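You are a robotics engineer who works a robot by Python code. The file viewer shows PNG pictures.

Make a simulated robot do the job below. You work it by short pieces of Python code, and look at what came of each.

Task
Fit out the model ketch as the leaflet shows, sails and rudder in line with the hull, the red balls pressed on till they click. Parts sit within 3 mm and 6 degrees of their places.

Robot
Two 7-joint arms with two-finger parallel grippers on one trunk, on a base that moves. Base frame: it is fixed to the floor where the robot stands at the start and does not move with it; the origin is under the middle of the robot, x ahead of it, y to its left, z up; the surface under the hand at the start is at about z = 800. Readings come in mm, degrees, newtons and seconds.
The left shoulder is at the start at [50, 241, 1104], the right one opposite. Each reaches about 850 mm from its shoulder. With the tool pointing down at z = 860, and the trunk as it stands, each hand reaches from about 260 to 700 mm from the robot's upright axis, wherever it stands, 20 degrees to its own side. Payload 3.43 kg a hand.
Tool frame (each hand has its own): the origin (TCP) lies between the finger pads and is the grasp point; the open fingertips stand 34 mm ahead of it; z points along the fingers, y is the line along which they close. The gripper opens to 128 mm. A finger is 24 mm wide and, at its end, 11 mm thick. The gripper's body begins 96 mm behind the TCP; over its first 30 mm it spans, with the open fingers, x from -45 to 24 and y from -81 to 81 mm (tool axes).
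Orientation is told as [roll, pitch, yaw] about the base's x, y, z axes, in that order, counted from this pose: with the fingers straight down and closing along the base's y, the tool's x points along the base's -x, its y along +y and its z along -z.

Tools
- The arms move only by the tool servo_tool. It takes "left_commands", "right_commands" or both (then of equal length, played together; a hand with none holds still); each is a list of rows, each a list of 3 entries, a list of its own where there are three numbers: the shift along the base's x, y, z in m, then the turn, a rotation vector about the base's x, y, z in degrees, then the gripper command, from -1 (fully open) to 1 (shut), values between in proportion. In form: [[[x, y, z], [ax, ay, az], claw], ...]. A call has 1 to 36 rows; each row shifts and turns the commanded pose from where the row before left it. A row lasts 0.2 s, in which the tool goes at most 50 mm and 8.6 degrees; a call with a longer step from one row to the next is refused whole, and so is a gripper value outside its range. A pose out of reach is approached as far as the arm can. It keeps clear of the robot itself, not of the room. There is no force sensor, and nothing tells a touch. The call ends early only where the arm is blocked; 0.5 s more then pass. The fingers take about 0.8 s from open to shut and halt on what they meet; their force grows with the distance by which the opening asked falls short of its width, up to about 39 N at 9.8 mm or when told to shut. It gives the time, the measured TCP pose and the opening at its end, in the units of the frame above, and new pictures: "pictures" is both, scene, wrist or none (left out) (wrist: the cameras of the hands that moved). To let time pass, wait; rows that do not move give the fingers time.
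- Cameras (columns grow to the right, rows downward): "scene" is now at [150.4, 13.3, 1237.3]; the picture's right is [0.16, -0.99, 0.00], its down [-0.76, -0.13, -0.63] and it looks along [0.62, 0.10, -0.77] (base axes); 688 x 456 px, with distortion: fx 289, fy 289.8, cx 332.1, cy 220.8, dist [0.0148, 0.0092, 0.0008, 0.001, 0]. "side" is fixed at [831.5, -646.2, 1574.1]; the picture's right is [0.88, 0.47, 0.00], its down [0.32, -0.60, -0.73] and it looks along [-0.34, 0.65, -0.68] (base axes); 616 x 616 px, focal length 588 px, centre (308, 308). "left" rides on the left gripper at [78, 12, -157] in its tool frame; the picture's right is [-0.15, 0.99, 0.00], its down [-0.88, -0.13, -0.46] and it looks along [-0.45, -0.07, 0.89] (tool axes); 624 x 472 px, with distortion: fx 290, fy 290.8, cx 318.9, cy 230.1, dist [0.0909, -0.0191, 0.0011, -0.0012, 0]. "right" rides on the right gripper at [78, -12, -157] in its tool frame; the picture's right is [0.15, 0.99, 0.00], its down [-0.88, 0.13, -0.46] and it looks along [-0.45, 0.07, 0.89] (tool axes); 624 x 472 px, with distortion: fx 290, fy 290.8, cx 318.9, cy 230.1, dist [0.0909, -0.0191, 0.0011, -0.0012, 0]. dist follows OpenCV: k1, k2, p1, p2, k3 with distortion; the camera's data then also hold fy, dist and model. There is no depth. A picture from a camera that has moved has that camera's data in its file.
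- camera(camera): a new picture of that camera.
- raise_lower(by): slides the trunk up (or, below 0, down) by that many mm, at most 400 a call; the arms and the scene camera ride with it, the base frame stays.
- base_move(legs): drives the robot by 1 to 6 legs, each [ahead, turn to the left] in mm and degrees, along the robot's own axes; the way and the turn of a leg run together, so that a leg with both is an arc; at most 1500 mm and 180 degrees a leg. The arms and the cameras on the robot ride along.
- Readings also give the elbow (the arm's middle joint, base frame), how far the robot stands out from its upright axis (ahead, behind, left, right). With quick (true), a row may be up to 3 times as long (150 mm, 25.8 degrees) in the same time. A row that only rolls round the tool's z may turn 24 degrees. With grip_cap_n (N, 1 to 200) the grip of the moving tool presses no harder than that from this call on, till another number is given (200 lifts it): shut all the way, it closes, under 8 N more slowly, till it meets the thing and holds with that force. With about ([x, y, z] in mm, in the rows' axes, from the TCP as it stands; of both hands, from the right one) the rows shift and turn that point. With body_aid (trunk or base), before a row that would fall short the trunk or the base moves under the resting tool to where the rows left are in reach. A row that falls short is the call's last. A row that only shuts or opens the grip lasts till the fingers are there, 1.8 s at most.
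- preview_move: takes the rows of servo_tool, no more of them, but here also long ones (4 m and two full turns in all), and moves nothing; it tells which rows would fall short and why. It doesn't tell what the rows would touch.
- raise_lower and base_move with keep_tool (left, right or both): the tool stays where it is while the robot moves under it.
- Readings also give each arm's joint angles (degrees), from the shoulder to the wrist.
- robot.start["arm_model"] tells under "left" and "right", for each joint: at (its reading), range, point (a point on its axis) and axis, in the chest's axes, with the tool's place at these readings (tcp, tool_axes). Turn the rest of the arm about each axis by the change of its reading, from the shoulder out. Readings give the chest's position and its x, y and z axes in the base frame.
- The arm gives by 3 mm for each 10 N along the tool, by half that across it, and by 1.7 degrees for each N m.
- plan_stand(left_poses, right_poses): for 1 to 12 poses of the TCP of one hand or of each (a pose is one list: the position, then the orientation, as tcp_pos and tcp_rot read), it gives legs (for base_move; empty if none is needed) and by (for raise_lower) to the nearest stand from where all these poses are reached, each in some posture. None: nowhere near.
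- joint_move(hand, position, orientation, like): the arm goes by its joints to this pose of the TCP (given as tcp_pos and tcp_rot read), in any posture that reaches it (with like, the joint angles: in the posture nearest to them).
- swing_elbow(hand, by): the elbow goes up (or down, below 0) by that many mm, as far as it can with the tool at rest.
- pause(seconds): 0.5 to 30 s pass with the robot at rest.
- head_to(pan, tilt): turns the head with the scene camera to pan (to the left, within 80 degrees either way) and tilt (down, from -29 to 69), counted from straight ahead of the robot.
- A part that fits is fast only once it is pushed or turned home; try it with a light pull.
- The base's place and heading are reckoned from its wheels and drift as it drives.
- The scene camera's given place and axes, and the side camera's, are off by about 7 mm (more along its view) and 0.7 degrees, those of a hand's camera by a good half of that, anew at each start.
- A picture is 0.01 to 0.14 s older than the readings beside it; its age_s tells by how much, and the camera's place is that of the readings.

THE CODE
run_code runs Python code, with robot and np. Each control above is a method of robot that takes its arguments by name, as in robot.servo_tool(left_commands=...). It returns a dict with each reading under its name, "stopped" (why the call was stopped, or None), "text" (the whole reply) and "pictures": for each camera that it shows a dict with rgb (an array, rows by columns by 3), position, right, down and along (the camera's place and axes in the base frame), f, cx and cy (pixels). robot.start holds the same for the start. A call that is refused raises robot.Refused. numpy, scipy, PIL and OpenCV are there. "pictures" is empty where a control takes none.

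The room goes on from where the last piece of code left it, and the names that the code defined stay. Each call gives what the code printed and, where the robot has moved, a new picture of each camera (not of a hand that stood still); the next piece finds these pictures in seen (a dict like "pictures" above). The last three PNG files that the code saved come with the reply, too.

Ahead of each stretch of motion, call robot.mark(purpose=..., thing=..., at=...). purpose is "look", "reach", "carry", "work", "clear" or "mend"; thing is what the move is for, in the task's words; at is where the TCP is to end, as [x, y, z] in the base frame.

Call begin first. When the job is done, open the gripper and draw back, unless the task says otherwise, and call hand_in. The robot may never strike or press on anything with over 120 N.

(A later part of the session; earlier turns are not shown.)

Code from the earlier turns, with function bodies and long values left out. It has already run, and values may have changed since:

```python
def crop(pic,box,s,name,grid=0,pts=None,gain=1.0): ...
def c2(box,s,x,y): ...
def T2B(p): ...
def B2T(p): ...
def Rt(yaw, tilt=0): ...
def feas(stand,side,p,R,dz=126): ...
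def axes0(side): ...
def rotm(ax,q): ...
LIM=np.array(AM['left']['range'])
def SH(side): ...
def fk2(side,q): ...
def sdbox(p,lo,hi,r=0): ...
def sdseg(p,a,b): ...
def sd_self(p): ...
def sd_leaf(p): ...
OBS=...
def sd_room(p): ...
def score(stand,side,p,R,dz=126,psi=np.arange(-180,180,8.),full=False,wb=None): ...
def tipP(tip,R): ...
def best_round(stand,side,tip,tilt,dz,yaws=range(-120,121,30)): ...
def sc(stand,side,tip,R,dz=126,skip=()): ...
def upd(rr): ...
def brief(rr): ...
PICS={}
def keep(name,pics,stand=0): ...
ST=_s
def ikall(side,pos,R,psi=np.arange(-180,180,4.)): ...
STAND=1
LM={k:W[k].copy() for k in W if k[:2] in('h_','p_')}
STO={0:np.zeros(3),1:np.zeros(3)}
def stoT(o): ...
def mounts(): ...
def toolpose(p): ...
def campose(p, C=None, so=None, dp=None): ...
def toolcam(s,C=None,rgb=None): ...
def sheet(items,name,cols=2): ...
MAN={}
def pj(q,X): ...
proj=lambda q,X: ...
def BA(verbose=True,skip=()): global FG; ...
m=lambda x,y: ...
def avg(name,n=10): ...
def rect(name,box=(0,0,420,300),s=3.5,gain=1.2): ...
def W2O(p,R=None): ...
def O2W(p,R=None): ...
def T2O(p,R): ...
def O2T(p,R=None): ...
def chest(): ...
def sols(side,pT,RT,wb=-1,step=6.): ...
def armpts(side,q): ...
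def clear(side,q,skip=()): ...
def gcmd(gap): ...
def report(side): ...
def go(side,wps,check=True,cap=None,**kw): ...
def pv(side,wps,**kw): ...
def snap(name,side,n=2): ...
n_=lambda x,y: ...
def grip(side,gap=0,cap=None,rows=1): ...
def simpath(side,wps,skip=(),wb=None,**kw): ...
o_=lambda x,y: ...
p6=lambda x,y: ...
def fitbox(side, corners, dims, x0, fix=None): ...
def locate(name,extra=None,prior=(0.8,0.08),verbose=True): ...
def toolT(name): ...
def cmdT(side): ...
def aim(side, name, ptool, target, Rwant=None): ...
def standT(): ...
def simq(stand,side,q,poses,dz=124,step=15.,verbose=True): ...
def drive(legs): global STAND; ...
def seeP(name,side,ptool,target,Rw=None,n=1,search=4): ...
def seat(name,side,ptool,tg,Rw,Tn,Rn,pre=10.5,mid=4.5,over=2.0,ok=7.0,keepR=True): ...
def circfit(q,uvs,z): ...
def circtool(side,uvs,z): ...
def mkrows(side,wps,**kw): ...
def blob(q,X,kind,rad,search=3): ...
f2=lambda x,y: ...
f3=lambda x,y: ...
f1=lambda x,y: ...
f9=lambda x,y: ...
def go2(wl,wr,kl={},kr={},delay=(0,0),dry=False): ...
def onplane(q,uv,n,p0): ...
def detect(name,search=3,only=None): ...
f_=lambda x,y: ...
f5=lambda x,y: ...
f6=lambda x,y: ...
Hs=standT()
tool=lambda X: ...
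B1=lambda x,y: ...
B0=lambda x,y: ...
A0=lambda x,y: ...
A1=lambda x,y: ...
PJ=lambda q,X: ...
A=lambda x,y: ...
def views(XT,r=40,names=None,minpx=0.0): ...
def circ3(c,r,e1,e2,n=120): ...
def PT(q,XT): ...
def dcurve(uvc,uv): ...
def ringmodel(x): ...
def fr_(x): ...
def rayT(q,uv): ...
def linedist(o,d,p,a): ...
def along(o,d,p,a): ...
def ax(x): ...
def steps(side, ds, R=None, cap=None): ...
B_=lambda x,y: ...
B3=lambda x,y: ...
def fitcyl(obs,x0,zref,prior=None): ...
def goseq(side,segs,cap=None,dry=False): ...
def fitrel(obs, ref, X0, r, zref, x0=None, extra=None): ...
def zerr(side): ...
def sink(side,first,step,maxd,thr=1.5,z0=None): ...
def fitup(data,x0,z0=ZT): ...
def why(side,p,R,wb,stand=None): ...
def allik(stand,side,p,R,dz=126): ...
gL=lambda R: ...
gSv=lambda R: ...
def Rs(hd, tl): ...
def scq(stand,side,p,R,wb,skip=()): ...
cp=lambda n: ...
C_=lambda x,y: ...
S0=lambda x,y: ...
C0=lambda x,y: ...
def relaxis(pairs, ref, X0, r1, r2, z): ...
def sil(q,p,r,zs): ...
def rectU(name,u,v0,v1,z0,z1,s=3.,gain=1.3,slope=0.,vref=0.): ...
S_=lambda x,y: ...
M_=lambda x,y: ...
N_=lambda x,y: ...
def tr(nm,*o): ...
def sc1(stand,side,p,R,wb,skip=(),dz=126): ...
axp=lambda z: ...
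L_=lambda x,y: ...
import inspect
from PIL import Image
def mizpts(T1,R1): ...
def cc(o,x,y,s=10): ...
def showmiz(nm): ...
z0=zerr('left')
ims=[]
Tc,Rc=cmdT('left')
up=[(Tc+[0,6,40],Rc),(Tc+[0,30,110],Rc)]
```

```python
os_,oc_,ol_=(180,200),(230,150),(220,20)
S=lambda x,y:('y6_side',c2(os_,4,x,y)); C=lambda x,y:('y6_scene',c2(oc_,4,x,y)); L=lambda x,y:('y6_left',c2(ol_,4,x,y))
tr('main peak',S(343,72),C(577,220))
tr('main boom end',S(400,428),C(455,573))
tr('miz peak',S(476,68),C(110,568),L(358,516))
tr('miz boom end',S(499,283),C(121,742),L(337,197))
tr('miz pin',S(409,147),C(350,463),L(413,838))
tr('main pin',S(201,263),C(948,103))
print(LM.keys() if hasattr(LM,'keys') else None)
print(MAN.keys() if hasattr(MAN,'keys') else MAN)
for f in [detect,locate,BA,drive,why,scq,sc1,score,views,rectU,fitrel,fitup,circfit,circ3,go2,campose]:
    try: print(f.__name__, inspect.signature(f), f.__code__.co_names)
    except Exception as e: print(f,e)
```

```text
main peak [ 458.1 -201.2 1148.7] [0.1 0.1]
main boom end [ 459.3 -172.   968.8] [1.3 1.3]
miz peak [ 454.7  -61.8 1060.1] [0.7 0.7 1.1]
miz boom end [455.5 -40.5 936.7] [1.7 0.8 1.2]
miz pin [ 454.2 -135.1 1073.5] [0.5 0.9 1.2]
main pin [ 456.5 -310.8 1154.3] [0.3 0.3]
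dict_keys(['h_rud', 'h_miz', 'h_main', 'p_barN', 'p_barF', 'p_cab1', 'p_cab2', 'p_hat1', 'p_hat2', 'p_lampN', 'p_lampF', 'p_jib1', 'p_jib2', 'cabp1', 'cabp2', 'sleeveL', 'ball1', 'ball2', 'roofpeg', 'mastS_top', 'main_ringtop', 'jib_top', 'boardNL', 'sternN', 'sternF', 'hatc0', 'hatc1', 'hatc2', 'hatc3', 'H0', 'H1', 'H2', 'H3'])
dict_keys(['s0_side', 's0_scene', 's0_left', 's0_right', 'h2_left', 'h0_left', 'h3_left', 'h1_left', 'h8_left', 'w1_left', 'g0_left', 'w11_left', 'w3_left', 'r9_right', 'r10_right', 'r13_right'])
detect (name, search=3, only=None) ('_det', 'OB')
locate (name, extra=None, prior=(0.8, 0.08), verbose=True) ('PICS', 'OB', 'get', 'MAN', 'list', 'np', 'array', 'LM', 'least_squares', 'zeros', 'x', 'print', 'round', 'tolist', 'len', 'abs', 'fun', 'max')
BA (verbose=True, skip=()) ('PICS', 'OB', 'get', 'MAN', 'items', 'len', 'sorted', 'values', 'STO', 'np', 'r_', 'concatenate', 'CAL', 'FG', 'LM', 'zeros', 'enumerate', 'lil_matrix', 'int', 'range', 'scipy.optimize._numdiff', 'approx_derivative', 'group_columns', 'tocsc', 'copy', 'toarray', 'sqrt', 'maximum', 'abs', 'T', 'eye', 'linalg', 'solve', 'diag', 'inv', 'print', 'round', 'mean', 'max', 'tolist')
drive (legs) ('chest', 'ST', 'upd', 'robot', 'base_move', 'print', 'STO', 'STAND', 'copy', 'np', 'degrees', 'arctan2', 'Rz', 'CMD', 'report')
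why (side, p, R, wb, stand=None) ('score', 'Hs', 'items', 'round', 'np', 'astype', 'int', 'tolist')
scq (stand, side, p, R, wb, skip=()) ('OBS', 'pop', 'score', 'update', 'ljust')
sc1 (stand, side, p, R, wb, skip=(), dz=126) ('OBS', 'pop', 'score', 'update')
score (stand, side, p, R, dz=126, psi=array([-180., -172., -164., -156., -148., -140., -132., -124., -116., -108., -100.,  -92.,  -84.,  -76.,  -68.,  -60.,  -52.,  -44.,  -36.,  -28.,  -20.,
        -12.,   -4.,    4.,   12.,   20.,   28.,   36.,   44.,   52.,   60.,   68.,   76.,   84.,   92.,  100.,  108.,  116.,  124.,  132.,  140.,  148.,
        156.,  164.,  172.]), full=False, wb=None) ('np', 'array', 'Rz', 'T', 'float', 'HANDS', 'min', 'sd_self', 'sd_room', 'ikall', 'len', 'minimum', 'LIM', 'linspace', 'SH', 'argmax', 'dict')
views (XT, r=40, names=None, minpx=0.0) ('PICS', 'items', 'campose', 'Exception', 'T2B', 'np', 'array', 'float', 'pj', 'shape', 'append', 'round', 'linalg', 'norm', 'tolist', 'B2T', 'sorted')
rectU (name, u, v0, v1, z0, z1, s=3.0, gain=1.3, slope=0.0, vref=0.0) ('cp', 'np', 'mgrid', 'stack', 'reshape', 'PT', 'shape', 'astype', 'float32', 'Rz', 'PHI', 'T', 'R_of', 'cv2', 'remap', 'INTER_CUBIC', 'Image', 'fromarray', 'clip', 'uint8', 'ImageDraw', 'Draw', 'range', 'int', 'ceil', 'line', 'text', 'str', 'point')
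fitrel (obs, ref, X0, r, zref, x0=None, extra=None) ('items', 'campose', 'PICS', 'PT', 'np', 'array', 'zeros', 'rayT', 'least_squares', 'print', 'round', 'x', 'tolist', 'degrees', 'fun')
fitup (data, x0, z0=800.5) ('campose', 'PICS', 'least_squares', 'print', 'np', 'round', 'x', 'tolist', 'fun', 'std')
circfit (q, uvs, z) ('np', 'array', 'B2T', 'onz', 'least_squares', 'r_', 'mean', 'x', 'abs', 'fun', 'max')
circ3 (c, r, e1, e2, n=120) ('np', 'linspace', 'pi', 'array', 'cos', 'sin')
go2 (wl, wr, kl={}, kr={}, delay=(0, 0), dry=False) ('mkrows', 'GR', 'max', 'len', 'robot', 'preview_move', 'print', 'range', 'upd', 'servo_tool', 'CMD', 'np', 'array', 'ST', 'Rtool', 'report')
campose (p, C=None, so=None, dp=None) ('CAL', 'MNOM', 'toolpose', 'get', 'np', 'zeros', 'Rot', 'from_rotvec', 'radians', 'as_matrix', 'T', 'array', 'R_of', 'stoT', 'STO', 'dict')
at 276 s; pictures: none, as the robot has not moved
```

```python
print(Hs)
OBS.pop('miz',None)
def capsule(a,b,r):
    a=np.array(a,float); b=np.array(b,float)
    def f(P):
        P=np.asarray(P); d=b-a; t=np.clip(((P-a)@d)/(d@d),0,1)
        return np.linalg.norm(P-(a+t[...,None]*d),axis=-1)-r
    return f
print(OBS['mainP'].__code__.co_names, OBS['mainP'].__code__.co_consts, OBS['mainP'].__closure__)
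try:
    print(OBS['mainP'](np.array([[455,-207,1200.],[455,-100,1100]])))
except Exception as e: print(e)
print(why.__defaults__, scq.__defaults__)
for hd in [-31,-20,-12,-6,0,6]:
    st=(Hs[0],Hs[1],hd)
    print('hd',hd)
    for nm,side,p,R,wb in [('jib pick','right',[749,-400,925],Rt(-90),1),('jib place','right',[455,-385,1023],Rt(-90),1),('jib over','right',[455,-385,1045],Rt(-90),1),
                        ('ball2 pick','right',[689,-216,830],Rt(-90),1),('ball2 put','right',[456,-311,1180],Rt(-90),1),
                        ('ball1 pick','left',[436,362,830],Rt(-90),-1),('ball1 put','left',[454,-135,1100],Rt(-90),-1)]:
        try: print('  ',nm,why(side,np.array(p,float),R,wb,stand=st))
        except Exception as e: print('  ',nm,'ERR',e)
```

```text
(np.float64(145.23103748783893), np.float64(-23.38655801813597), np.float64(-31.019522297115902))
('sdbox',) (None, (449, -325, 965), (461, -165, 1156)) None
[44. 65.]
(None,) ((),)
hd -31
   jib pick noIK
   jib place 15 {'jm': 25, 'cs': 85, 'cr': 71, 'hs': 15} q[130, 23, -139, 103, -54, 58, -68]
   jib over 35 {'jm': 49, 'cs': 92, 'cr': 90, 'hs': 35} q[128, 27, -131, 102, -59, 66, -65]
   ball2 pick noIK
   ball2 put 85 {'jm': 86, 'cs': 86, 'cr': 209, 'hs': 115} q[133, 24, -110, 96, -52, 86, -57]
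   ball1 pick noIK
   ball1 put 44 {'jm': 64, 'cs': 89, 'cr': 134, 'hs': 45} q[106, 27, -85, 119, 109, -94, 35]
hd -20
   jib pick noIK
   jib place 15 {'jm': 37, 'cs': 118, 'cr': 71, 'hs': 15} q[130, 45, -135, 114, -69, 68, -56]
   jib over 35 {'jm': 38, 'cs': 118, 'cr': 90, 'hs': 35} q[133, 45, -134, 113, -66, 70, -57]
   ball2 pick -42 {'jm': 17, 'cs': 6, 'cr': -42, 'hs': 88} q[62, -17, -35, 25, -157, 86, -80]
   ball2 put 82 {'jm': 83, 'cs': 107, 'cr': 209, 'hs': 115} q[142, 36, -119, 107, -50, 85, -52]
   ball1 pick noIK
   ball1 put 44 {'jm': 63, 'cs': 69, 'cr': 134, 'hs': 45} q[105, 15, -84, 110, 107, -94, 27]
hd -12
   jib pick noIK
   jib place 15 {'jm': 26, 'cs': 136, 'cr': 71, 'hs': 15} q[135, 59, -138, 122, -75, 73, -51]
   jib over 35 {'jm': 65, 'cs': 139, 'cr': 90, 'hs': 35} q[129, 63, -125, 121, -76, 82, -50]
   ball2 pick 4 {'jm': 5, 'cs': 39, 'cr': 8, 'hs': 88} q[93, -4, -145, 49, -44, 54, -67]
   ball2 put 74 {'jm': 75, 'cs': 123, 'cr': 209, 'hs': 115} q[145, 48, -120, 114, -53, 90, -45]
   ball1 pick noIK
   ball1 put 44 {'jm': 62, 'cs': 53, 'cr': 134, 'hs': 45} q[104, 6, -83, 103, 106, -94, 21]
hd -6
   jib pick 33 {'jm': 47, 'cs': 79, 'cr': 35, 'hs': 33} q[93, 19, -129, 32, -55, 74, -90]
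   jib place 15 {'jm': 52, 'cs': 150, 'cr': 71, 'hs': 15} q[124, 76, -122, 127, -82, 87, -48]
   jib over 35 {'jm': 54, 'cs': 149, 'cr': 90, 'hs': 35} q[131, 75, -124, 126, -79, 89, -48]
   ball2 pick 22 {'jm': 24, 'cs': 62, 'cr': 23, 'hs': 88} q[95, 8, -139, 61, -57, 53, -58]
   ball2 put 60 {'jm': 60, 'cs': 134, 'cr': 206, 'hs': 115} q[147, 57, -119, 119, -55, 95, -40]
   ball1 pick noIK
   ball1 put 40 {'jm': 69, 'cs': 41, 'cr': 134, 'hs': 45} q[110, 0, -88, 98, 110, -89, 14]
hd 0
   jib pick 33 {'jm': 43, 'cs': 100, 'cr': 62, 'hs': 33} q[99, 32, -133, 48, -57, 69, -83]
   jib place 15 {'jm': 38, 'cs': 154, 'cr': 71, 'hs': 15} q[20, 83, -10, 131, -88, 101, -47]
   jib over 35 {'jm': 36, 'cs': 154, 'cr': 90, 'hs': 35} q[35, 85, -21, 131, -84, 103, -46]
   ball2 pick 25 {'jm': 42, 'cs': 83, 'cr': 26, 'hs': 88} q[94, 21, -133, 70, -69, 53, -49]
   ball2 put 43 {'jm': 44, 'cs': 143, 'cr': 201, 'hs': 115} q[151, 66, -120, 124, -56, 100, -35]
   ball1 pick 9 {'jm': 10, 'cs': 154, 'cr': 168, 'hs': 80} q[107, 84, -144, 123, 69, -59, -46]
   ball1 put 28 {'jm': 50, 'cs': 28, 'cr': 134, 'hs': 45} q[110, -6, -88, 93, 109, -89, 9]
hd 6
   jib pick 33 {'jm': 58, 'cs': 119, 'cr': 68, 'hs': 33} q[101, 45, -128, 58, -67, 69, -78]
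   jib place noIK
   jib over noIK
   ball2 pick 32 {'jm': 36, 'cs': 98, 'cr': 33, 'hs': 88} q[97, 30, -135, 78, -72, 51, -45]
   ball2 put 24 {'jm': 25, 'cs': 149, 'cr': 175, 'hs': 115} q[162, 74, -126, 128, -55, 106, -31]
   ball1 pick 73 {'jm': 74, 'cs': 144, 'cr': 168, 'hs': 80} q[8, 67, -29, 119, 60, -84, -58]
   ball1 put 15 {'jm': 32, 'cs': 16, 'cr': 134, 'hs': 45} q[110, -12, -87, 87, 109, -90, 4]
at 276 s; pictures: none, as the robot has not moved
```

```python
def sdb(lo,hi):
    return lambda P: sdbox(P,lo,hi)
OBS['mizP']=sdb((448,-145,935),(460,-35,1063))
OBS['mastZ']=capsule([454,-139.5,905],[454.2,-135.1,1073],6)
OBS['mastM']=capsule([454.75,-319.4,905],[456.5,-310.8,1154],8)
print(np.round(Rt(0),2)); print(np.round(Rt(-90,10),2))
for hd in [-8,-4,0]:
    st=(Hs[0],Hs[1],hd)
    print('hd',hd)
    for tl in [0,15,-15]:
        row=[]
        for yaw in range(-180,180,30):
            r=why('left',np.array([436,362,836.]),Rt(yaw,tl),-1,stand=st)
            row.append(f"{yaw}:{r.split()[0]}")
        print('  pick tilt',tl,' '.join(row))
        row=[]
        for yaw in range(-180,180,30):
            r=why('left',np.array([454,-135,1101.]),Rt(yaw,tl),-1,stand=st)
            row.append(f"{yaw}:{r.split()[0]}")
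        print('  put  tilt',tl,' '.join(row))
```

```text
[[-1.  0.  0.]
 [ 0.  1.  0.]
 [ 0.  0. -1.]]
[[-0.   1.   0. ]
 [ 1.   0.  -0.2]
 [-0.2  0.  -1. ]]
hd -8
  pick tilt 0 -180:noIK -150:noIK -120:noIK -90:noIK -60:noIK -30:noIK 0:noIK 30:noIK 60:noIK 90:noIK 120:noIK 150:noIK
  put  tilt 0 -180:38 -150:39 -120:41 -90:44 -60:42 -30:39 0:38 30:39 60:41 90:32 120:42 150:39
  pick tilt 15 -180:noIK -150:noIK -120:noIK -90:noIK -60:noIK -30:noIK 0:noIK 30:noIK 60:noIK 90:noIK 120:noIK 150:noIK
  put  tilt 15 -180:38 -150:46 -120:54 -90:59 -60:45 -30:26 0:22 30:28 60:22 90:17 120:27 150:33
  pick tilt -15 -180:noIK -150:noIK -120:noIK -90:noIK -60:noIK -30:noIK 0:noIK 30:noIK 60:noIK 90:noIK 120:noIK 150:noIK
  put  tilt -15 -180:24 -150:28 -120:23 -90:22 -60:27 -30:33 0:38 30:46 60:54 90:36 120:45 150:26
hd -4
  pick tilt 0 -180:noIK -150:noIK -120:noIK -90:noIK -60:noIK -30:noIK 0:noIK 30:noIK 60:noIK 90:noIK 120:noIK 150:noIK
  put  tilt 0 -180:36 -150:36 -120:36 -90:36 -60:36 -30:36 0:36 30:36 60:36 90:24 120:36 150:36
  pick tilt 15 -180:40 -150:noIK -120:noIK -90:noIK -60:noIK -30:noIK 0:noIK 30:noIK 60:noIK 90:40 120:17 150:26
  put  tilt 15 -180:38 -150:46 -120:54 -90:58 -60:43 -30:23 0:16 30:21 60:15 90:11 120:18 150:27
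  pick tilt -15 -180:noIK -150:noIK -120:noIK -90:40 -60:57 -30:74 0:86 30:noIK 60:noIK 90:noIK 120:noIK 150:noIK
  put  tilt -15 -180:23 -150:21 -120:15 -90:14 -60:18 -30:27 0:38 30:46 60:54 90:26 120:43 150:23
hd 0
  pick tilt 0 -180:noIK -150:noIK -120:noIK -90:noIK -60:noIK -30:noIK 0:noIK 30:noIK 60:noIK 90:noIK 120:noIK 150:noIK
  put  tilt 0 -180:28 -150:28 -120:28 -90:28 -60:28 -30:28 0:28 30:28 60:28 90:15 120:28 150:28
  pick tilt 15 -180:40 -150:55 -120:noIK -90:noIK -60:noIK -30:noIK 0:noIK 30:noIK 60:34 90:48 120:31 150:25
  put  tilt 15 -180:29 -150:40 -120:48 -90:50 -60:40 -30:20 0:8 30:13 60:6 90:0 120:8 150:17
  pick tilt -15 -180:noIK -150:noIK -120:34 -90:48 -60:65 -30:82 0:86 30:83 60:noIK 90:noIK 120:noIK 150:noIK
  put  tilt -15 -180:23 -150:13 -120:6 -90:5 -60:8 -30:17 0:29 30:40 60:48 90:31 120:40 150:20
at 276 s; pictures: none, as the robot has not moved
```

```python
print(LIM)
print(SH)
def best(side,p,Rl,wb,st,dz=126):
    out=[]
    for nm,R in Rl:
        s=score(st,side,np.array(p,float),R,dz=dz,wb=wb)
        out.append((nm,s))
    return out
r=score((Hs[0],Hs[1],0),'left',np.array([436,362,830.]),Rt(-90),wb=-1,full=True); print(r)
r=score((Hs[0],Hs[1],0),'left',np.array([436,362,830.]),Rt(-90),wb=-1); print(r)
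for hd in [-6,-3,0,3,6]:
    st=(Hs[0],Hs[1],hd)
    for tl in [0,6,10]:
        row=[]
        for yaw in [-180,-165,-150,-120,-90]:
            r=why('left',np.array([436,362,836.]),Rt(yaw,tl),-1,stand=st)
            row.append(f"{yaw}:{r.split()[0]}")
        row.append(' | put ')
        for yaw in [-150,-120,-90]:
            r=why('left',np.array([454,-135,1101.]),Rt(yaw,tl),-1,stand=st)
            row.append(f"{yaw}:{r.split()[0]}")
        print('hd',hd,'tilt',tl,' '.join(row))
```

```text
[[ -66.  170.]
 [ -23.  147.]
 [-147.  147.]
 [   2.  144.]
 [-164.  164.]
 [-115.  115.]
 [-172.  172.]]
<function SH at 0x7f4522b68040>
(np.float64(9.537543318957319), array([ 107.2,   84.2, -143.8,  123.3,   69.2,  -59. ,  -45.9]), {'jm': np.float64(9.537543318957319), 'cs': np.float64(154.08765105076372), 'cr': np.float64(167.54584141912926), 'hs': np.float64(80.33927282351948), 'elb': array([ 241.2,  525. , 1226.8])})
9.537543318957319
hd -6 tilt 0 -180:noIK -165:noIK -150:noIK -120:noIK -90:noIK  | put  -150:39 -120:40 -90:40
hd -6 tilt 6 -180:noIK -165:noIK -150:noIK -120:noIK -90:noIK  | put  -150:41 -120:46 -90:49
hd -6 tilt 10 -180:noIK -165:noIK -150:noIK -120:noIK -90:noIK  | put  -150:43 -120:49 -90:55
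hd -3 tilt 0 -180:noIK -165:noIK -150:noIK -120:noIK -90:noIK  | put  -150:34 -120:34 -90:34
hd -3 tilt 6 -180:noIK -165:noIK -150:noIK -120:noIK -90:noIK  | put  -150:40 -120:42 -90:43
hd -3 tilt 10 -180:18 -165:6 -150:noIK -120:noIK -90:noIK  | put  -150:43 -120:48 -90:49
hd 0 tilt 0 -180:noIK -165:noIK -150:noIK -120:noIK -90:noIK  | put  -150:28 -120:28 -90:28
hd 0 tilt 6 -180:70 -165:73 -150:74 -120:noIK -90:noIK  | put  -150:33 -120:36 -90:37
hd 0 tilt 10 -180:56 -165:60 -150:69 -120:noIK -90:noIK  | put  -150:36 -120:42 -90:43
hd 3 tilt 0 -180:65 -165:65 -150:65 -120:65 -90:65  | put  -150:22 -120:22 -90:22
hd 3 tilt 6 -180:70 -165:73 -150:80 -120:79 -90:73  | put  -150:27 -120:30 -90:31
hd 3 tilt 10 -180:56 -165:60 -150:69 -120:80 -90:15  | put  -150:30 -120:35 -90:37
hd 6 tilt 0 -180:71 -165:71 -150:71 -120:71 -90:71  | put  -150:15 -120:15 -90:15
hd 6 tilt 6 -180:70 -165:73 -150:81 -120:84 -90:79  | put  -150:20 -120:24 -90:25
hd 6 tilt 10 -180:56 -165:60 -150:69 -120:80 -90:82  | put  -150:23 -120:29 -90:31
at 276 s; pictures: none, as the robot has not moved
```

```python
def Rzd(a):
    a=np.radians(a); return np.array([[np.cos(a),-np.sin(a),0],[np.sin(a),np.cos(a),0],[0,0,1.]])
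S0=np.array([Hs[0],Hs[1],0.])
def back(wps,hd):
    M=Rzd(-(hd-Hs[2]))
    return [(S0+M@(np.array(p,float)-S0),M@R) for p,R in wps]
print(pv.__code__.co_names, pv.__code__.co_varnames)
wr=[([749,-400,1030],Rt(-90)),([749,-400,925],Rt(-90)),([749,-400,960],Rt(-90)),([600,-400,1060],Rt(-90)),([455,-370,1045],Rt(-90)),([455,-370,1023],Rt(-90))]
wr2=[([470,-400,1130],Rt(-90)),([600,-330,1100],Rt(-90)),([689,-216,950],Rt(-90)),([689,-216,836],Rt(-90)),([680,-230,950],Rt(-90)),([570,-311,1190],Rt(-90)),([456,-311,1200],Rt(-90)),([456,-311,1178],Rt(-90))]
for hd in [-8,-5,-2]:
    print('hd',hd)
    print(pv('right',back(wr,hd),v=45))
    print(pv('right',back(wr+wr2,hd),v=45))
```

```text
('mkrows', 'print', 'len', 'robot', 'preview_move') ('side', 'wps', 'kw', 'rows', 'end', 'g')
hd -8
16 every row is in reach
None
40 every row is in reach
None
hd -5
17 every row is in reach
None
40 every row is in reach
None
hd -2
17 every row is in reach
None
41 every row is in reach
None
at 276 s; pictures: scene, side
```

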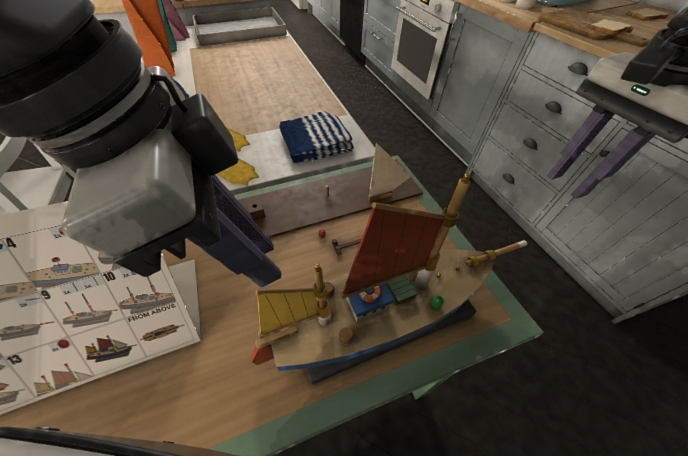

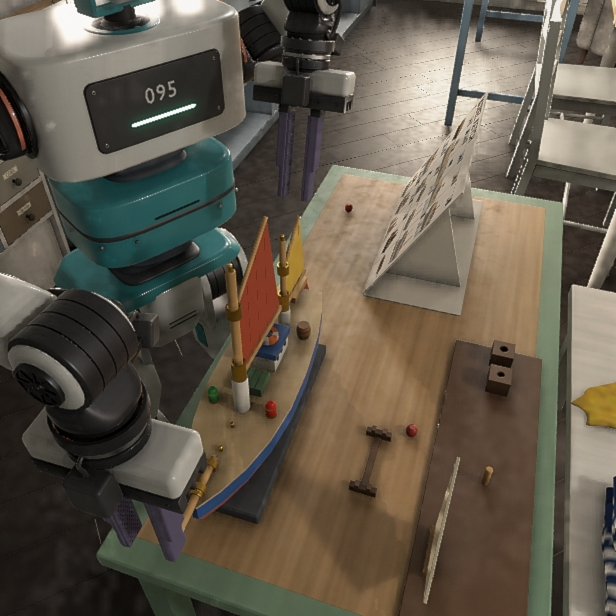

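```python
def simh(side,wps,hd,skip=(),**kw):
    global OBS
    keep=dict(OBS); M=Rzd(hd-Hs[2])
    try:
        for k,f in keep.items():
            OBS[k]=(lambda f:(lambda P:f(S0+(np.asarray(P)-S0)@M.T)))(f)
        simpath(side,back(wps,hd),skip=skip,**kw)
    finally:
        OBS.update(keep)
for hd in [-5,0]:
    print('hd',hd)
    simh('right',wr+wr2,hd,skip=('jib','table'),v=45)
print(pv('right',back(wr+wr2,0),v=45))
for hd in [0,3]:
  for tl,yaw in [(0,-120),(6,-150),(8,-165)]:
    wl=[([440,250,1100],Rt(yaw,tl)),([436,362,920],Rt(yaw,tl)),([436,362,836],Rt(yaw,tl)),([436,350,930],Rt(yaw,tl)),([450,50,1140],Rt(-100,tl)),([454,-135,1125],Rt(-90,tl)),([454,-135,1098],Rt(-90,tl))]
    print(hd,tl,yaw); pv('left',back(wl,hd),v=45)
```

```text
hd -5
[ 486.3 -586.9 1055.5] [ 109.3   36.1 -115.2   63.7  -69.9   84.9  -94.1] mainP 140
[ 511.6 -614.7 1037.7] [ 104.4   28.8 -116.3   47.3  -67.6   84.8  -87.3] mainP 118
[ 522.6 -626.7  976.9] [  96.8   24.6 -117.7   37.8  -66.3   80.1  -85.3] mainP 79
[ 514.9 -623.   962.5] [  97.1   26.7 -119.7   42.9  -65.8   77.2  -83.2] mainP 83
[ 447.3 -590.  1016.2] [ 110.9   42.9 -121.6   74.8  -70.5   78.2  -69.4] mainP 134
[ 376.6 -551.8 1057.8] [ 122.7   55.7 -123.    96.8  -72.9   83.1  -60.2] mainP 73
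[ 302.8 -494.9 1049. ] [ 130.1   68.6 -125.8  119.5  -77.    85.3  -49.1] mainP 29
[ 271.6 -480.4 1053.7] [ 133.2   74.8 -125.4  126.3  -77.7   89.2  -46.9] mainP 30
[ 286.7 -503.3 1125.8] [ 139.2   69.8 -121.5  116.   -69.3   97.1  -52.1] mainP 85
[ 377.4 -500.1 1108.5] [ 128.    53.4 -118.9  102.5  -68.4   88.3  -51.9] mainP 61
[ 451.2 -482.9 1063.3] [ 117.9   40.6 -118.    91.6  -69.1   81.1  -50.8] mastM 77
[ 509.7 -454.4  995.8] [ 107.5   29.2 -117.5   81.6  -71.6   74.4  -48.9] mastM 91
[ 549.4 -435.   919.7] [  97.3   19.8 -118.4   69.8  -73.6   68.6  -49.9] mastM 50
[ 547.9 -435.9  850.4] [  89.3   17.7 -119.5   64.8  -77.    63.1  -50.9] mainP 14
[ 535.8 -442.8  938.7] [  99.4   23.5 -117.1   74.1  -74.5   70.4  -49.1] mastM 59
[ 494.9 -451.  1021.8] [ 109.5   32.4 -114.5   85.9  -72.3   78.   -47. ] mastM 101
[ 449.3 -459.3 1103.4] [ 119.9   40.  -112.7   93.   -67.6   86.7  -47.2] mastM 86
[ 402.1 -465.7 1182.1] [ 129.5   45.7 -110.    95.6  -62.5   96.9  -48.3] mastM 123
[ 321.9 -429.7 1197.7] [ 136.5   56.4 -106.5  112.8  -58.   101.5  -39.1] mastM 129
[ 298.8 -418.4 1181.2] [ 136.9   60.4 -106.2  119.8  -58.   100.6  -35.9] mastM 114
[ 298.3 -418.2 1178. ] [ 136.6   60.7 -106.3  120.3  -58.4  100.3  -35.8] mastM 110
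hd 0
[ 478.6 -589.6 1056.3] [ 110.1   37.5 -115.8   65.4  -69.9   84.7  -94.1] mainP 134
[ 472.9 -627.8 1041.5] [ 107.6   37.  -117.3   57.4  -69.2   84.   -86. ] mainP 129
[ 468.6 -657.2 1008.7] [ 103.5   35.6 -119.5   49.9  -67.6   81.2  -80.3] mainP 114
[ 468.6 -657.3  939.3] [  96.5   34.7 -120.8   48.5  -67.4   73.9  -80.9] mainP 88
[ 420.8 -628.6  997.4] [ 109.3   47.  -122.9   72.4  -71.5   76.9  -70.5] mainP 132
[ 354.6 -588.7 1049. ] [ 122.5   60.  -124.3   94.1  -74.8   83.7  -61.5] mainP 96
[ 287.  -530.8 1052.6] [ 128.6   73.8 -123.   115.7  -79.1   89.6  -51.1] mainP 36
[ 232.4 -481.8 1035.3] [ 135.6   85.1 -128.2  132.1  -82.5   93.   -44.1] mainP 21
[ 230.1 -506.5 1107.6] [ 139.2   83.4 -118.3  124.2  -73.8  104.   -48.5] mainP 72
[ 297.6 -516.7 1116.1] [ 133.9   69.2 -118.6  113.   -71.5   96.4  -49. ] mainP 64
[ 384.1 -517.  1090.5] [ 124.6   53.5 -118.8   99.7  -70.5   86.9  -49.4] mastM 72
[ 444.9 -494.4 1024.5] [ 114.    42.5 -119.2   92.6  -72.7   77.4  -46.3] mainP 99
[ 503.8 -471.8  956.9] [ 103.3   30.7 -118.6   80.5  -74.4   71.   -45.7] mastM 79
[ 512.  -468.7  867.5] [  93.7   26.  -121.8   73.6  -77.2   62.2  -46.5] mainP 40
[ 504.  -472.6  896.9] [  96.9   29.  -120.5   77.6  -77.3   65.1  -45.8] mainP 52
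[ 477.7 -477.8  984.1] [ 107.4   36.1 -118.3   87.1  -74.5   73.4  -44.7] mastM 90
[ 431.9 -482.1 1064.9] [ 117.7   44.6 -115.8   96.1  -71.2   82.7  -44.1] mainP 85
[ 386.1 -486.4 1145.7] [ 127.2   51.1 -111.9   99.8  -66.5   94.2  -44.9] mastM 101
[ 325.1 -467.2 1193.7] [ 136.1   58.3 -109.2  108.2  -61.3  102.4  -41. ] mastM 125
[ 267.1 -432.3 1190.9] [ 142.1   66.2 -108.2  121.6  -56.7  104.7  -33.5] mastM 123
[ 263.3 -430.  1178. ] [ 141.6   67.6 -109.   124.1  -57.8  103.5  -32.9] mastM 110
[ 263.3 -430.  1178. ] [ 141.6   67.6 -109.   124.1  -57.8  103.5  -32.9] mastM 110
41 every row is in reach
None
0 0 -120
31 every row is in reach
0 6 -150
35 every row is in reach
0 8 -165
37 every row is in reach
3 0 -120
32 every row is in reach
3 6 -150
35 every row is in reach
3 8 -165
38 every row is in reach
at 276 s; pictures: scene, side
```

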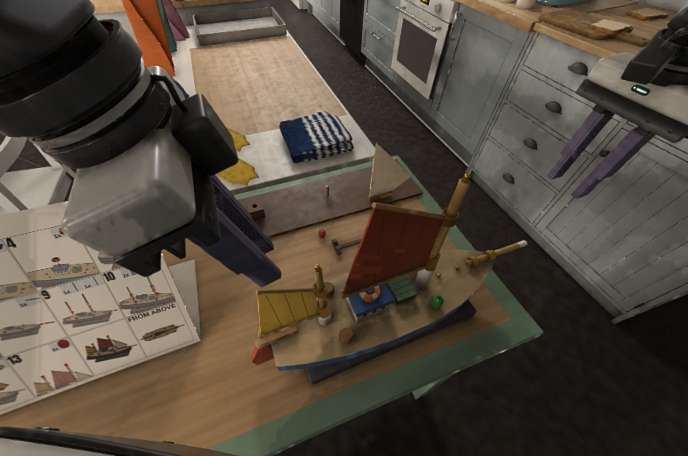

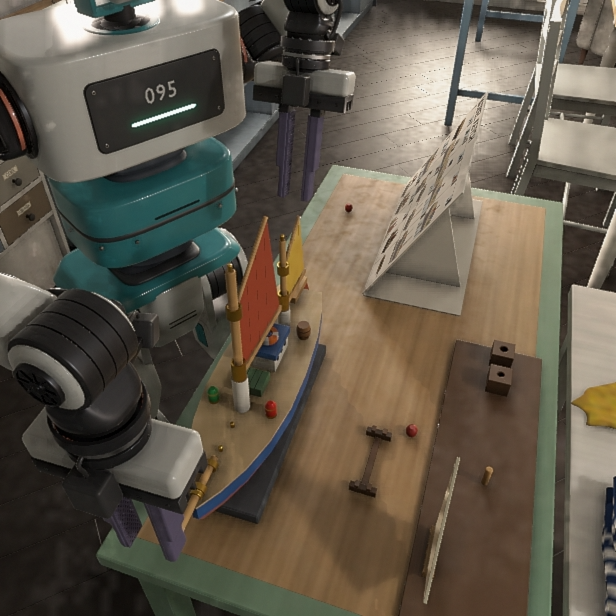

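```python
def poly_obs(pts,r):
    caps=[capsule(pts[i],pts[(i+1)%len(pts)],r) for i in range(len(pts))]
    c=np.mean(pts,axis=0); caps+= [capsule(c,p,r) for p in pts]
    return lambda P: np.min([f(P) for f in caps],axis=0)
OBS['mainP']=poly_obs([[455,-305,968],[456,-302,1100],[458,-201,1149],[459,-170,968]],5)
OBS['mizP']=poly_obs([[454,-130,937],[454,-128,1020],[455,-62,1060],[455,-40,937]],4)
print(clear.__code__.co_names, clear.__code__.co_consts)
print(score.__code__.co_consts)
for hd in [-5,0]:
  for R,nm in [(Rt(-90),'v'),(Rt(-90,-10),'tilt-10'),(Rt(-45,-10),'y-45 tilt-10')]:
    w=[([749,-400,1030],Rt(-90)),([600,-400,1060],Rt(-90)),([470,-400,1130],Rt(-90)),([620,-330,1100],R),([689,-216,950],R),([689,-216,900],R),([689,-216,836],R)]
    print('hd',hd,nm)
    import io,contextlib
    b=io.StringIO()
    with contextlib.redirect_stdout(b): simh('right',w,hd,skip=('jib','table'),v=45)
    print('\n'.join(b.getvalue().strip().split('\n')[-2:]))
    print('   best',why('right',np.array([689,-216,836.]),R,1,stand=(Hs[0],Hs[1],hd)))
```

```text
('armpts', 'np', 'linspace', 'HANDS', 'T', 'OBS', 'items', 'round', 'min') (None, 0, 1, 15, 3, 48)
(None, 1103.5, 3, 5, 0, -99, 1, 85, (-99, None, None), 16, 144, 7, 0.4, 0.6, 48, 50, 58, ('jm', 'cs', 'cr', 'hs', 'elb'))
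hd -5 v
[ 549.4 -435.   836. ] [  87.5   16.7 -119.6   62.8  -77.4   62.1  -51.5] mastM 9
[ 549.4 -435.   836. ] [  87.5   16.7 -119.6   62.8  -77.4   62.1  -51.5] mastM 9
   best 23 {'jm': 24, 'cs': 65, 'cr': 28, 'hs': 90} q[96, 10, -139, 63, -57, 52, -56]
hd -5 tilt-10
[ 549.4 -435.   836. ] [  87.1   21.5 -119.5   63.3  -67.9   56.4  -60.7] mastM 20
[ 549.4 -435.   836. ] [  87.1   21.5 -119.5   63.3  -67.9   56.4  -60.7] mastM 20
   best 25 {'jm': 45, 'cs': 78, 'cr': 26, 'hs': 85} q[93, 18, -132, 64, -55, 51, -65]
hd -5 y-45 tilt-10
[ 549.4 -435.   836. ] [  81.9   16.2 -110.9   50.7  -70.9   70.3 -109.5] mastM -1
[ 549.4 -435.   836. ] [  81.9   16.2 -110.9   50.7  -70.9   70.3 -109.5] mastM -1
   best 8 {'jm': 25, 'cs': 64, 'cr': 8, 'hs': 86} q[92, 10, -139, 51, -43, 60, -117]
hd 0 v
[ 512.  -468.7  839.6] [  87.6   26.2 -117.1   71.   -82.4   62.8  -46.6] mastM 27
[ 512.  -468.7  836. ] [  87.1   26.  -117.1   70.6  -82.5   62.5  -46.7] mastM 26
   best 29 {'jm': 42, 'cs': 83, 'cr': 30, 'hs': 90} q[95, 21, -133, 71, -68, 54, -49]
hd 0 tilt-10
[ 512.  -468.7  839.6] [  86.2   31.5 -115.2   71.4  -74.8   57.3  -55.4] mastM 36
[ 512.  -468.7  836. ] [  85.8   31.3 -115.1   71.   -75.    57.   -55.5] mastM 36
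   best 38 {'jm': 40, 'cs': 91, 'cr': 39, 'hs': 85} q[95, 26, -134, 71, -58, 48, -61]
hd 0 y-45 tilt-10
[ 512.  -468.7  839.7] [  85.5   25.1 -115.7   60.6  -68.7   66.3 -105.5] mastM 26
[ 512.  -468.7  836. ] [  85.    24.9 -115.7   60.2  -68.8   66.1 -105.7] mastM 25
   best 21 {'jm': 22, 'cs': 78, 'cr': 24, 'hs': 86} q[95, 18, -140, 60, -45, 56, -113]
at 276 s; pictures: none, as the robot has not moved
```

```python
for hd in [0]:
  for R,nm in [(Rt(-120,-10),'y-120 tilt-10'),(Rt(-150,-10),'y-150 tilt-10'),(Rt(-180,-10),'y-180 tilt-10'),(Rt(-135,-7),'y-135 tilt-7')]:
    w=[([749,-400,1030],Rt(-90)),([600,-400,1060],Rt(-90)),([470,-400,1130],Rt(-90)),([620,-330,1100],R),([689,-216,950],R),([689,-216,900],R),([689,-216,836],R)]
    print('hd',hd,nm, np.round(-232*R[:,2]))
    b=io.StringIO()
    with contextlib.redirect_stdout(b): simh('right',w,hd,skip=('jib','table'),v=45)
    print('\n'.join(b.getvalue().strip().split('\n')[-1:]))
    print('   best',why('right',np.array([689,-216,836.]),R,1,stand=(Hs[0],Hs[1],hd)))
    print('   put',why('right',np.array([456,-311,1178.]),R,1,stand=(Hs[0],Hs[1],hd)))
print(STO, STAND)
print({k:v for k,v in ST.items() if k not in('pictures','text')} if isinstance(ST,dict) else ST)
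```

```text
hd 0 y-120 tilt-10 [-20. -35. 228.]
[ 512.  -468.7  836. ] [  88.7   32.6 -119.5   77.5  -80.5   50.7  -18.4] mastM 36
   best 38 {'jm': 62, 'cs': 98, 'cr': 39, 'hs': 71} q[93, 31, -126, 78, -75, 47, -20]
   put 38 {'jm': 39, 'cs': 150, 'cr': 196, 'hs': 110} q[132, 77, -95, 126, -59, 102, -5]
hd 0 y-150 tilt-10 [-35. -20. 228.]
[ 512.  -468.7  836. ] [  94.9   29.2 -130.    81.8  -82.8   44.3   20.2] mastM 34
   best 35 {'jm': 36, 'cs': 93, 'cr': 37, 'hs': 66} q[98, 27, -135, 82, -78, 41, 19]
   put 40 {'jm': 40, 'cs': 149, 'cr': 201, 'hs': 110} q[157, 74, -121, 129, -60, 97, 25]
hd 0 y-180 tilt-10 [-40.  -0. 228.]
[ 512.  -468.7  836. ] [  90.6   29.8 -122.1   82.9  -94.9   52.7   57.1] mastM 25
   best 34 {'jm': 36, 'cs': 89, 'cr': 35, 'hs': 86} q[98, 25, -135, 83, -86, 44, 57]
   put 38 {'jm': 38, 'cs': 147, 'cr': 198, 'hs': 110} q[146, 72, -108, 131, -63, 100, 59]
hd 0 y-135 tilt-7 [-20. -20. 230.]
[ 512.  -468.7  836. ] [  90.7   29.8 -122.8   77.5  -81.4   51.6    0.1] mastM 33
   best 38 {'jm': 38, 'cs': 91, 'cr': 41, 'hs': 68} q[97, 26, -134, 78, -71, 45, -2]
   put 47 {'jm': 48, 'cs': 148, 'cr': 199, 'hs': 110} q[149, 73, -115, 127, -58, 99, 10]
{0: array([0., 0., 0.]), 1: array([0.9, 1. , 0. ]), 2: array([-0.2,  2. ,  0.1]), 3: array([1.1, 2. , 0.3])} 3
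{'stopped': None, 'time_s': 276.1, 'left_tcp_pos': [459.5, 7.5, 1140.4], 'left_tcp_rot': [-0.2, -16.3, -80.5], 'left_finger_gap': 24.1, 'left_joint angles': [147.2, 48.7, -115.6, 138.2, 123.9, -63.5, 19.4], 'left_elbow': [476.9, 369.8, 1411.2], 'right_tcp_pos': [570.2, -489.3, 1059.5], 'right_tcp_rot': [0.6, 0.2, -79.7], 'right_finger_gap': 35.8, 'right_joint angles': [110.6, 37.8, -115.3, 67.6, -70.1, 84.8, -96.0], 'right_elbow': [271.0, -495.4, 1315.9], 'trunk travel left (down, up)': [-404.0, -2.0], 'robot x, y, heading': [143.5, -1.2, -21.1], 'stands out': [640.0, 280.0, 530.0, 487.0], 'chest position': [145.9, 1.3, 1231.5], 'chest axes': [[0.9328, -0.3604, 0.0], [0.3604, 0.9328, 0.0], [0.0, 0.0, 1.0]], 'head pan, tilt': [9.4, 50.7], 'arm_model': {'left': {'at': [-12.32, 135.61, 36.9, 92.82, 136.43, -101.83, 28.24], 'range': [[-66.0, 170.0], [-23.0, 147.0], [-147.0, 147.0], [2.0, 144.0], [-164.0, 164.0], [-115.0, 115.0], [-172.0, 172.0]], 'point': [[50.0, 176.8, 0.0], [50.0, 241.2, 0.0], [64.2, 306.2, 64.9], [114.7, 449.4, 221.2], [201.4, 418.5, 255.1], [377.3, 324.1, 296.9], [377.3, 324.1, 241.9]], 'axis': [[0.0, -1.0, 0.0], [0.977, 0.0, -0.2133], [-0.1524, -0.6995, -0.6982], [0.4673, 0.5714, -0.6746], [-0.8623, 0.4631, -0.2051], [-0.4731, -0.881, 0.0], [0.0, 0.0001, 1.0]], 'slides': [False, False, False, False, False, False, False], 'tcp': [377.3, 324.0, 60.9], 'tool_axes': [[-1.0, 0.0, 0.0], [0.0, 1.0, -0.0001], [0.0, -0.0001, -1.0]]}, 'right': {'at': [123.62, 15.14, -89.27, 56.25, -66.67, 115.16, -133.4], 'range': [[-66.0, 170.0], [-23.0, 147.0], [-147.0, 147.0], [2.0, 144.0], [-164.0, 164.0], [-115.0, 115.0], [-172.0, 172.0]], 'point': [[50.0, -176.7, 0.0], [50.0, -241.1, 0.0], [124.8, -265.4, 49.7], [303.4, -302.8, 168.8], [374.1, -254.8, 216.8], [500.9, -120.6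, 303.7], [500.9, -120.6, 248.7]], 'axis': [[0.0, -1.0, 0.0], [0.5537, 0.0, -0.8327], [0.8038, -0.2611, 0.5345], [-0.5564, -0.0123, 0.8308], [0.6215, 0.6575, 0.426], [-0.7267, 0.6869, 0.0001], [0.0005, 0.0007, -1.0]], 'slides': [False, False, False, False, False, False, False], 'tcp': [501.0, -120.5, 67.7], 'tool_axes': [[-1.0, -0.0002, -0.0005], [-0.0002, 1.0, 0.0007], [0.0005, 0.0007, -1.0]]}}, "left joints allow a turn about the tool's z of": [200.0, -170.0], "right joints allow a turn about the tool's z of": [270.0, -70.0]}
at 276 s; pictures: none, as the robot has not moved
```

```python
robot.mark(purpose='reach',thing='jib',at=W2O(T2B(np.array([718,-328,1060.]))).tolist())
drive([[0,31]])
r_=robot.head_to(pan=-32,tilt=47); upd(r_)
print(STAND,STO, ST['robot x, y, heading'])
snap('j0','side'); snap('j0','scene'); snap('j0','right'); snap('j0','left')
for c in ['scene','right']:
    im=Image.fromarray(np.asarray(PICS['j0_'+c]['rgb']).astype(np.uint8)); im=im.resize((im.width*2,im.height*2),Image.LANCZOS); im.save(f'j0_{c}.png')
```

```text
None [143.9, 3.3, 9.2] [145.4, 1.8, 1231.5]
left t 278.3 T [ 436.5   90.8 1140.1] err [-3.   0.8  4.1] [-0.57, -0.22, 0.11] gap 24.1 q [147.1, 48.6, -115.5, 138.3, 123.7, -63.6, 20.1] elb [ 331.2  436.6 1413.1] chest z 1231.5
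right t 278.3 T [ 712.6 -335.4 1061.8] err [-1.2  0.   1.8] [0.17, -0.03, -0.01] gap 35.8 q [110.6, 37.9, -115.2, 67.7, -70.1, 84.8, -95.9] elb [ 430.8 -446.4 1313.6] chest z 1231.5
4 {0: array([0., 0., 0.]), 1: array([0.9, 1. , 0. ]), 2: array([-0.2,  2. ,  0.1]), 3: array([1.1, 2. , 0.3]), 4: array([1.1, 2. , 0.3])} [143.9, 3.2, 9.2]
at 280 s; pictures: scene, right, left, side, j0_scene.png, j0_right.png
```

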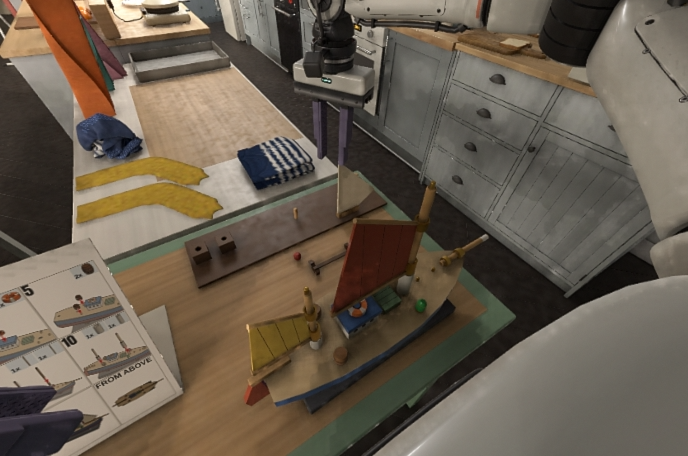

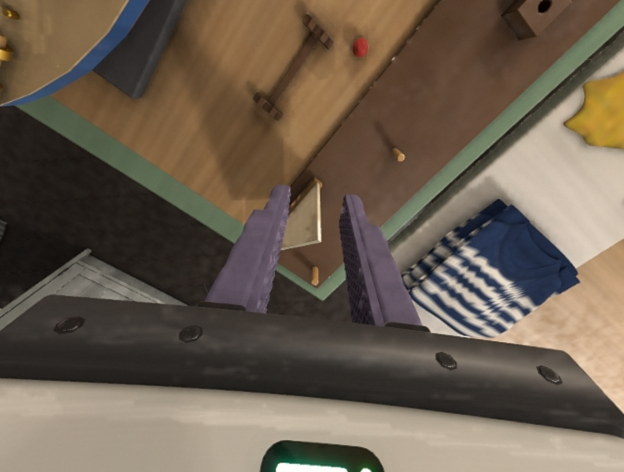

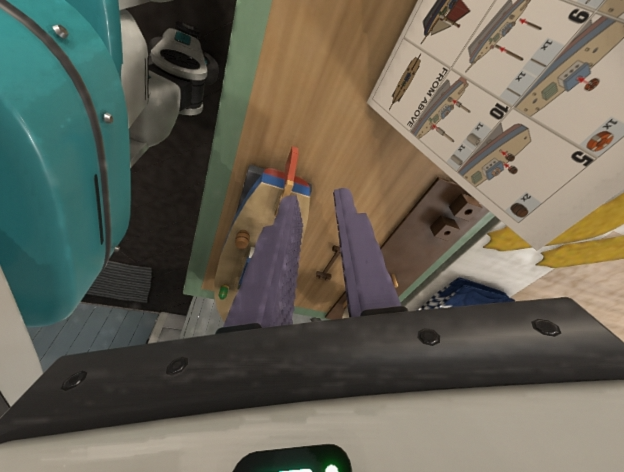

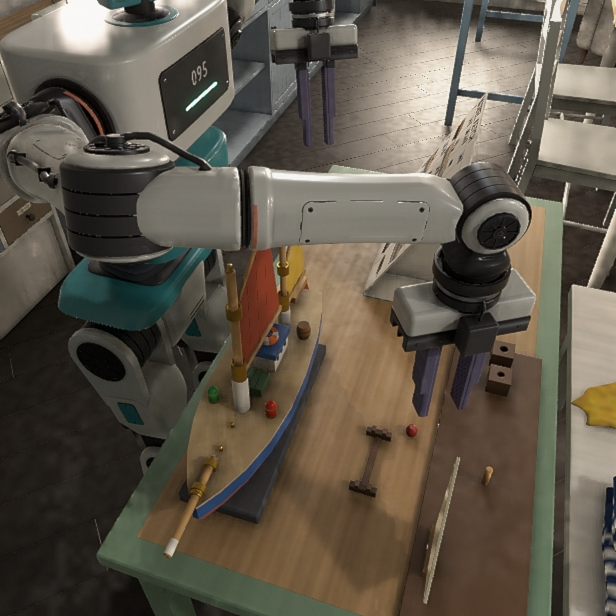

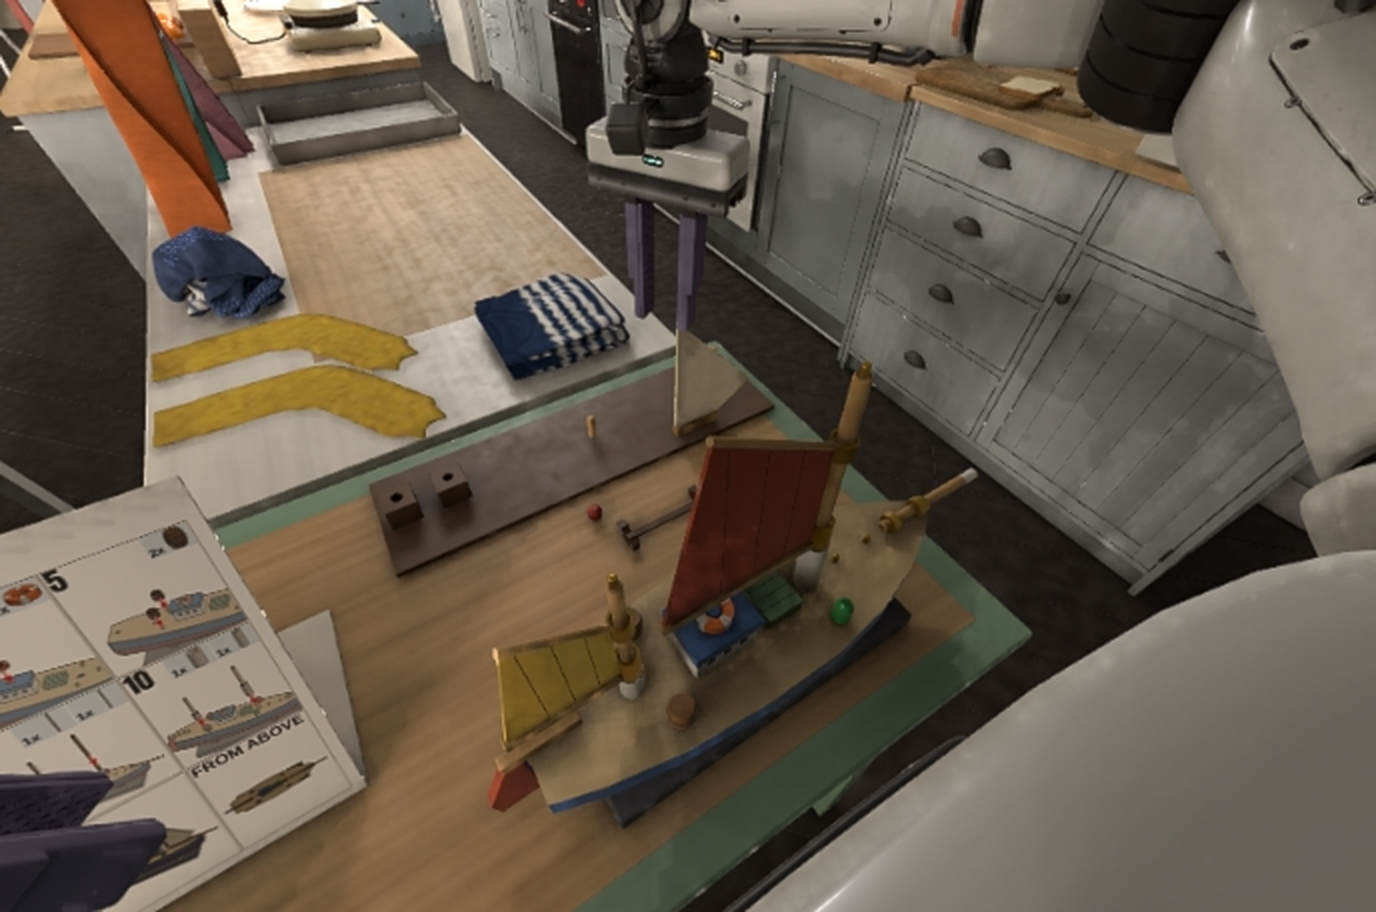

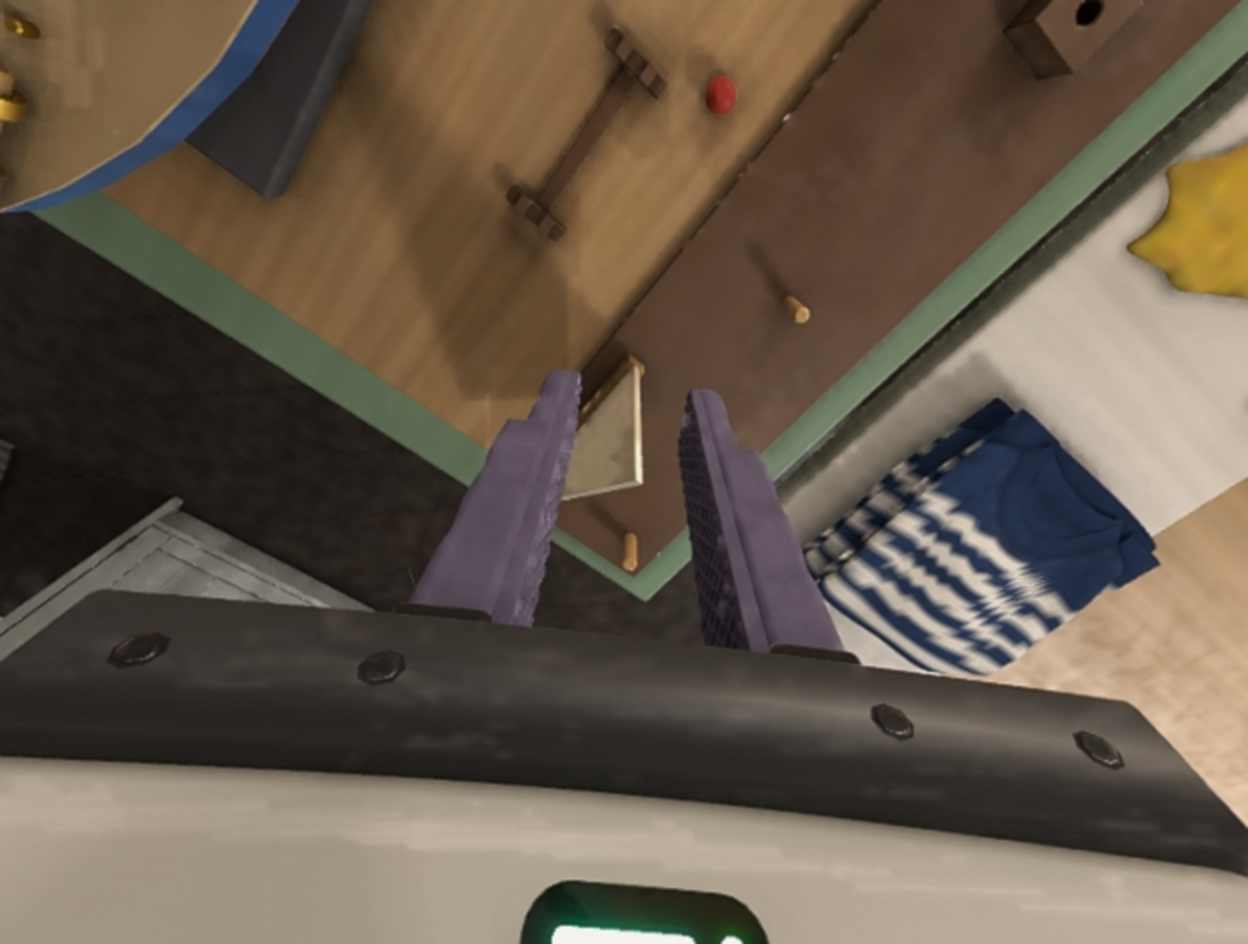

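```python
for k in ['p_jib1','p_jib2','ball1','ball2','jib_top','boardNL','sternN','sternF','H0','H1','H2','H3']:
    print(k,np.round(B2T(LM[k]),1))
print(MAN['r13_right'], MAN['w3_left'])
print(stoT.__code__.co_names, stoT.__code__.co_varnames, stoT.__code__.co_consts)
print(np.round(STO[3],3))
names=['p_jib1','p_jib2','ball2','jib_top','boardNL','sternN','sternF','H0','H1','H2','H3']
X=np.array([B2T(LM[k]) for k in names])
for c in ['right','left','scene']:
    q=cp('j0_'+c); uv=PT(q,X); print(c,{k:np.round(u,1).tolist() for k,u in zip(names,uv)})
    h,w=PICS['j0_'+c]['rgb'].shape[:2]
    box={'right':(0,0,600,320),'left':(180,0,560,330),'scene':(170,150,520,430)}[c]
    crop(PICS['j0_'+c],box,3 if c=='right' else 4,f'j0_{c}.png',pts=uv,gain=1.3)
```

```text
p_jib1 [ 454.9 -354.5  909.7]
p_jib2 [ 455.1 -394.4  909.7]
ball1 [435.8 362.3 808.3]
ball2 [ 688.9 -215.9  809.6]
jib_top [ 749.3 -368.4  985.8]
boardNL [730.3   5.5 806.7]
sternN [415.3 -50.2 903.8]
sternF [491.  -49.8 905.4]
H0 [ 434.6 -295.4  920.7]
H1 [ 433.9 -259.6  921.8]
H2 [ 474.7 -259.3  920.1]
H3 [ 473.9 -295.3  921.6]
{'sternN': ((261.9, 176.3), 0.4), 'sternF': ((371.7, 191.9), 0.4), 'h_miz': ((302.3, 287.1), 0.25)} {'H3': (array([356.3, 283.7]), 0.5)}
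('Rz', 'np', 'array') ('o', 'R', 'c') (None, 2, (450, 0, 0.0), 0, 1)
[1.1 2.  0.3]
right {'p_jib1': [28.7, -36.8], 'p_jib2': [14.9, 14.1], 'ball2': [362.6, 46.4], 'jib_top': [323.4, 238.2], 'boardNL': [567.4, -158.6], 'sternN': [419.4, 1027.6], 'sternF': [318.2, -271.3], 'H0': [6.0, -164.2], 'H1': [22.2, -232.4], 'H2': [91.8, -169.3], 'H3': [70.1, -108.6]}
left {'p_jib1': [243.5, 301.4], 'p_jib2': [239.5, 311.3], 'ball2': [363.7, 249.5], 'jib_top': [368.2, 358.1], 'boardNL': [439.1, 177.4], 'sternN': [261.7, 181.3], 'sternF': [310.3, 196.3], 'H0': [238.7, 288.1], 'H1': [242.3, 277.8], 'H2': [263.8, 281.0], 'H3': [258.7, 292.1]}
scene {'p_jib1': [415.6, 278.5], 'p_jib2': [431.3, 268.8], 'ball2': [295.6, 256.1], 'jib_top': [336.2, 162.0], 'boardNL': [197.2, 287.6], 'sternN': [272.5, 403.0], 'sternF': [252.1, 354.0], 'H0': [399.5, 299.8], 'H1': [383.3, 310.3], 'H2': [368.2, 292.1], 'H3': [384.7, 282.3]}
at 280 s; pictures: j0_right.png, j0_left.png, j0_scene.png
```

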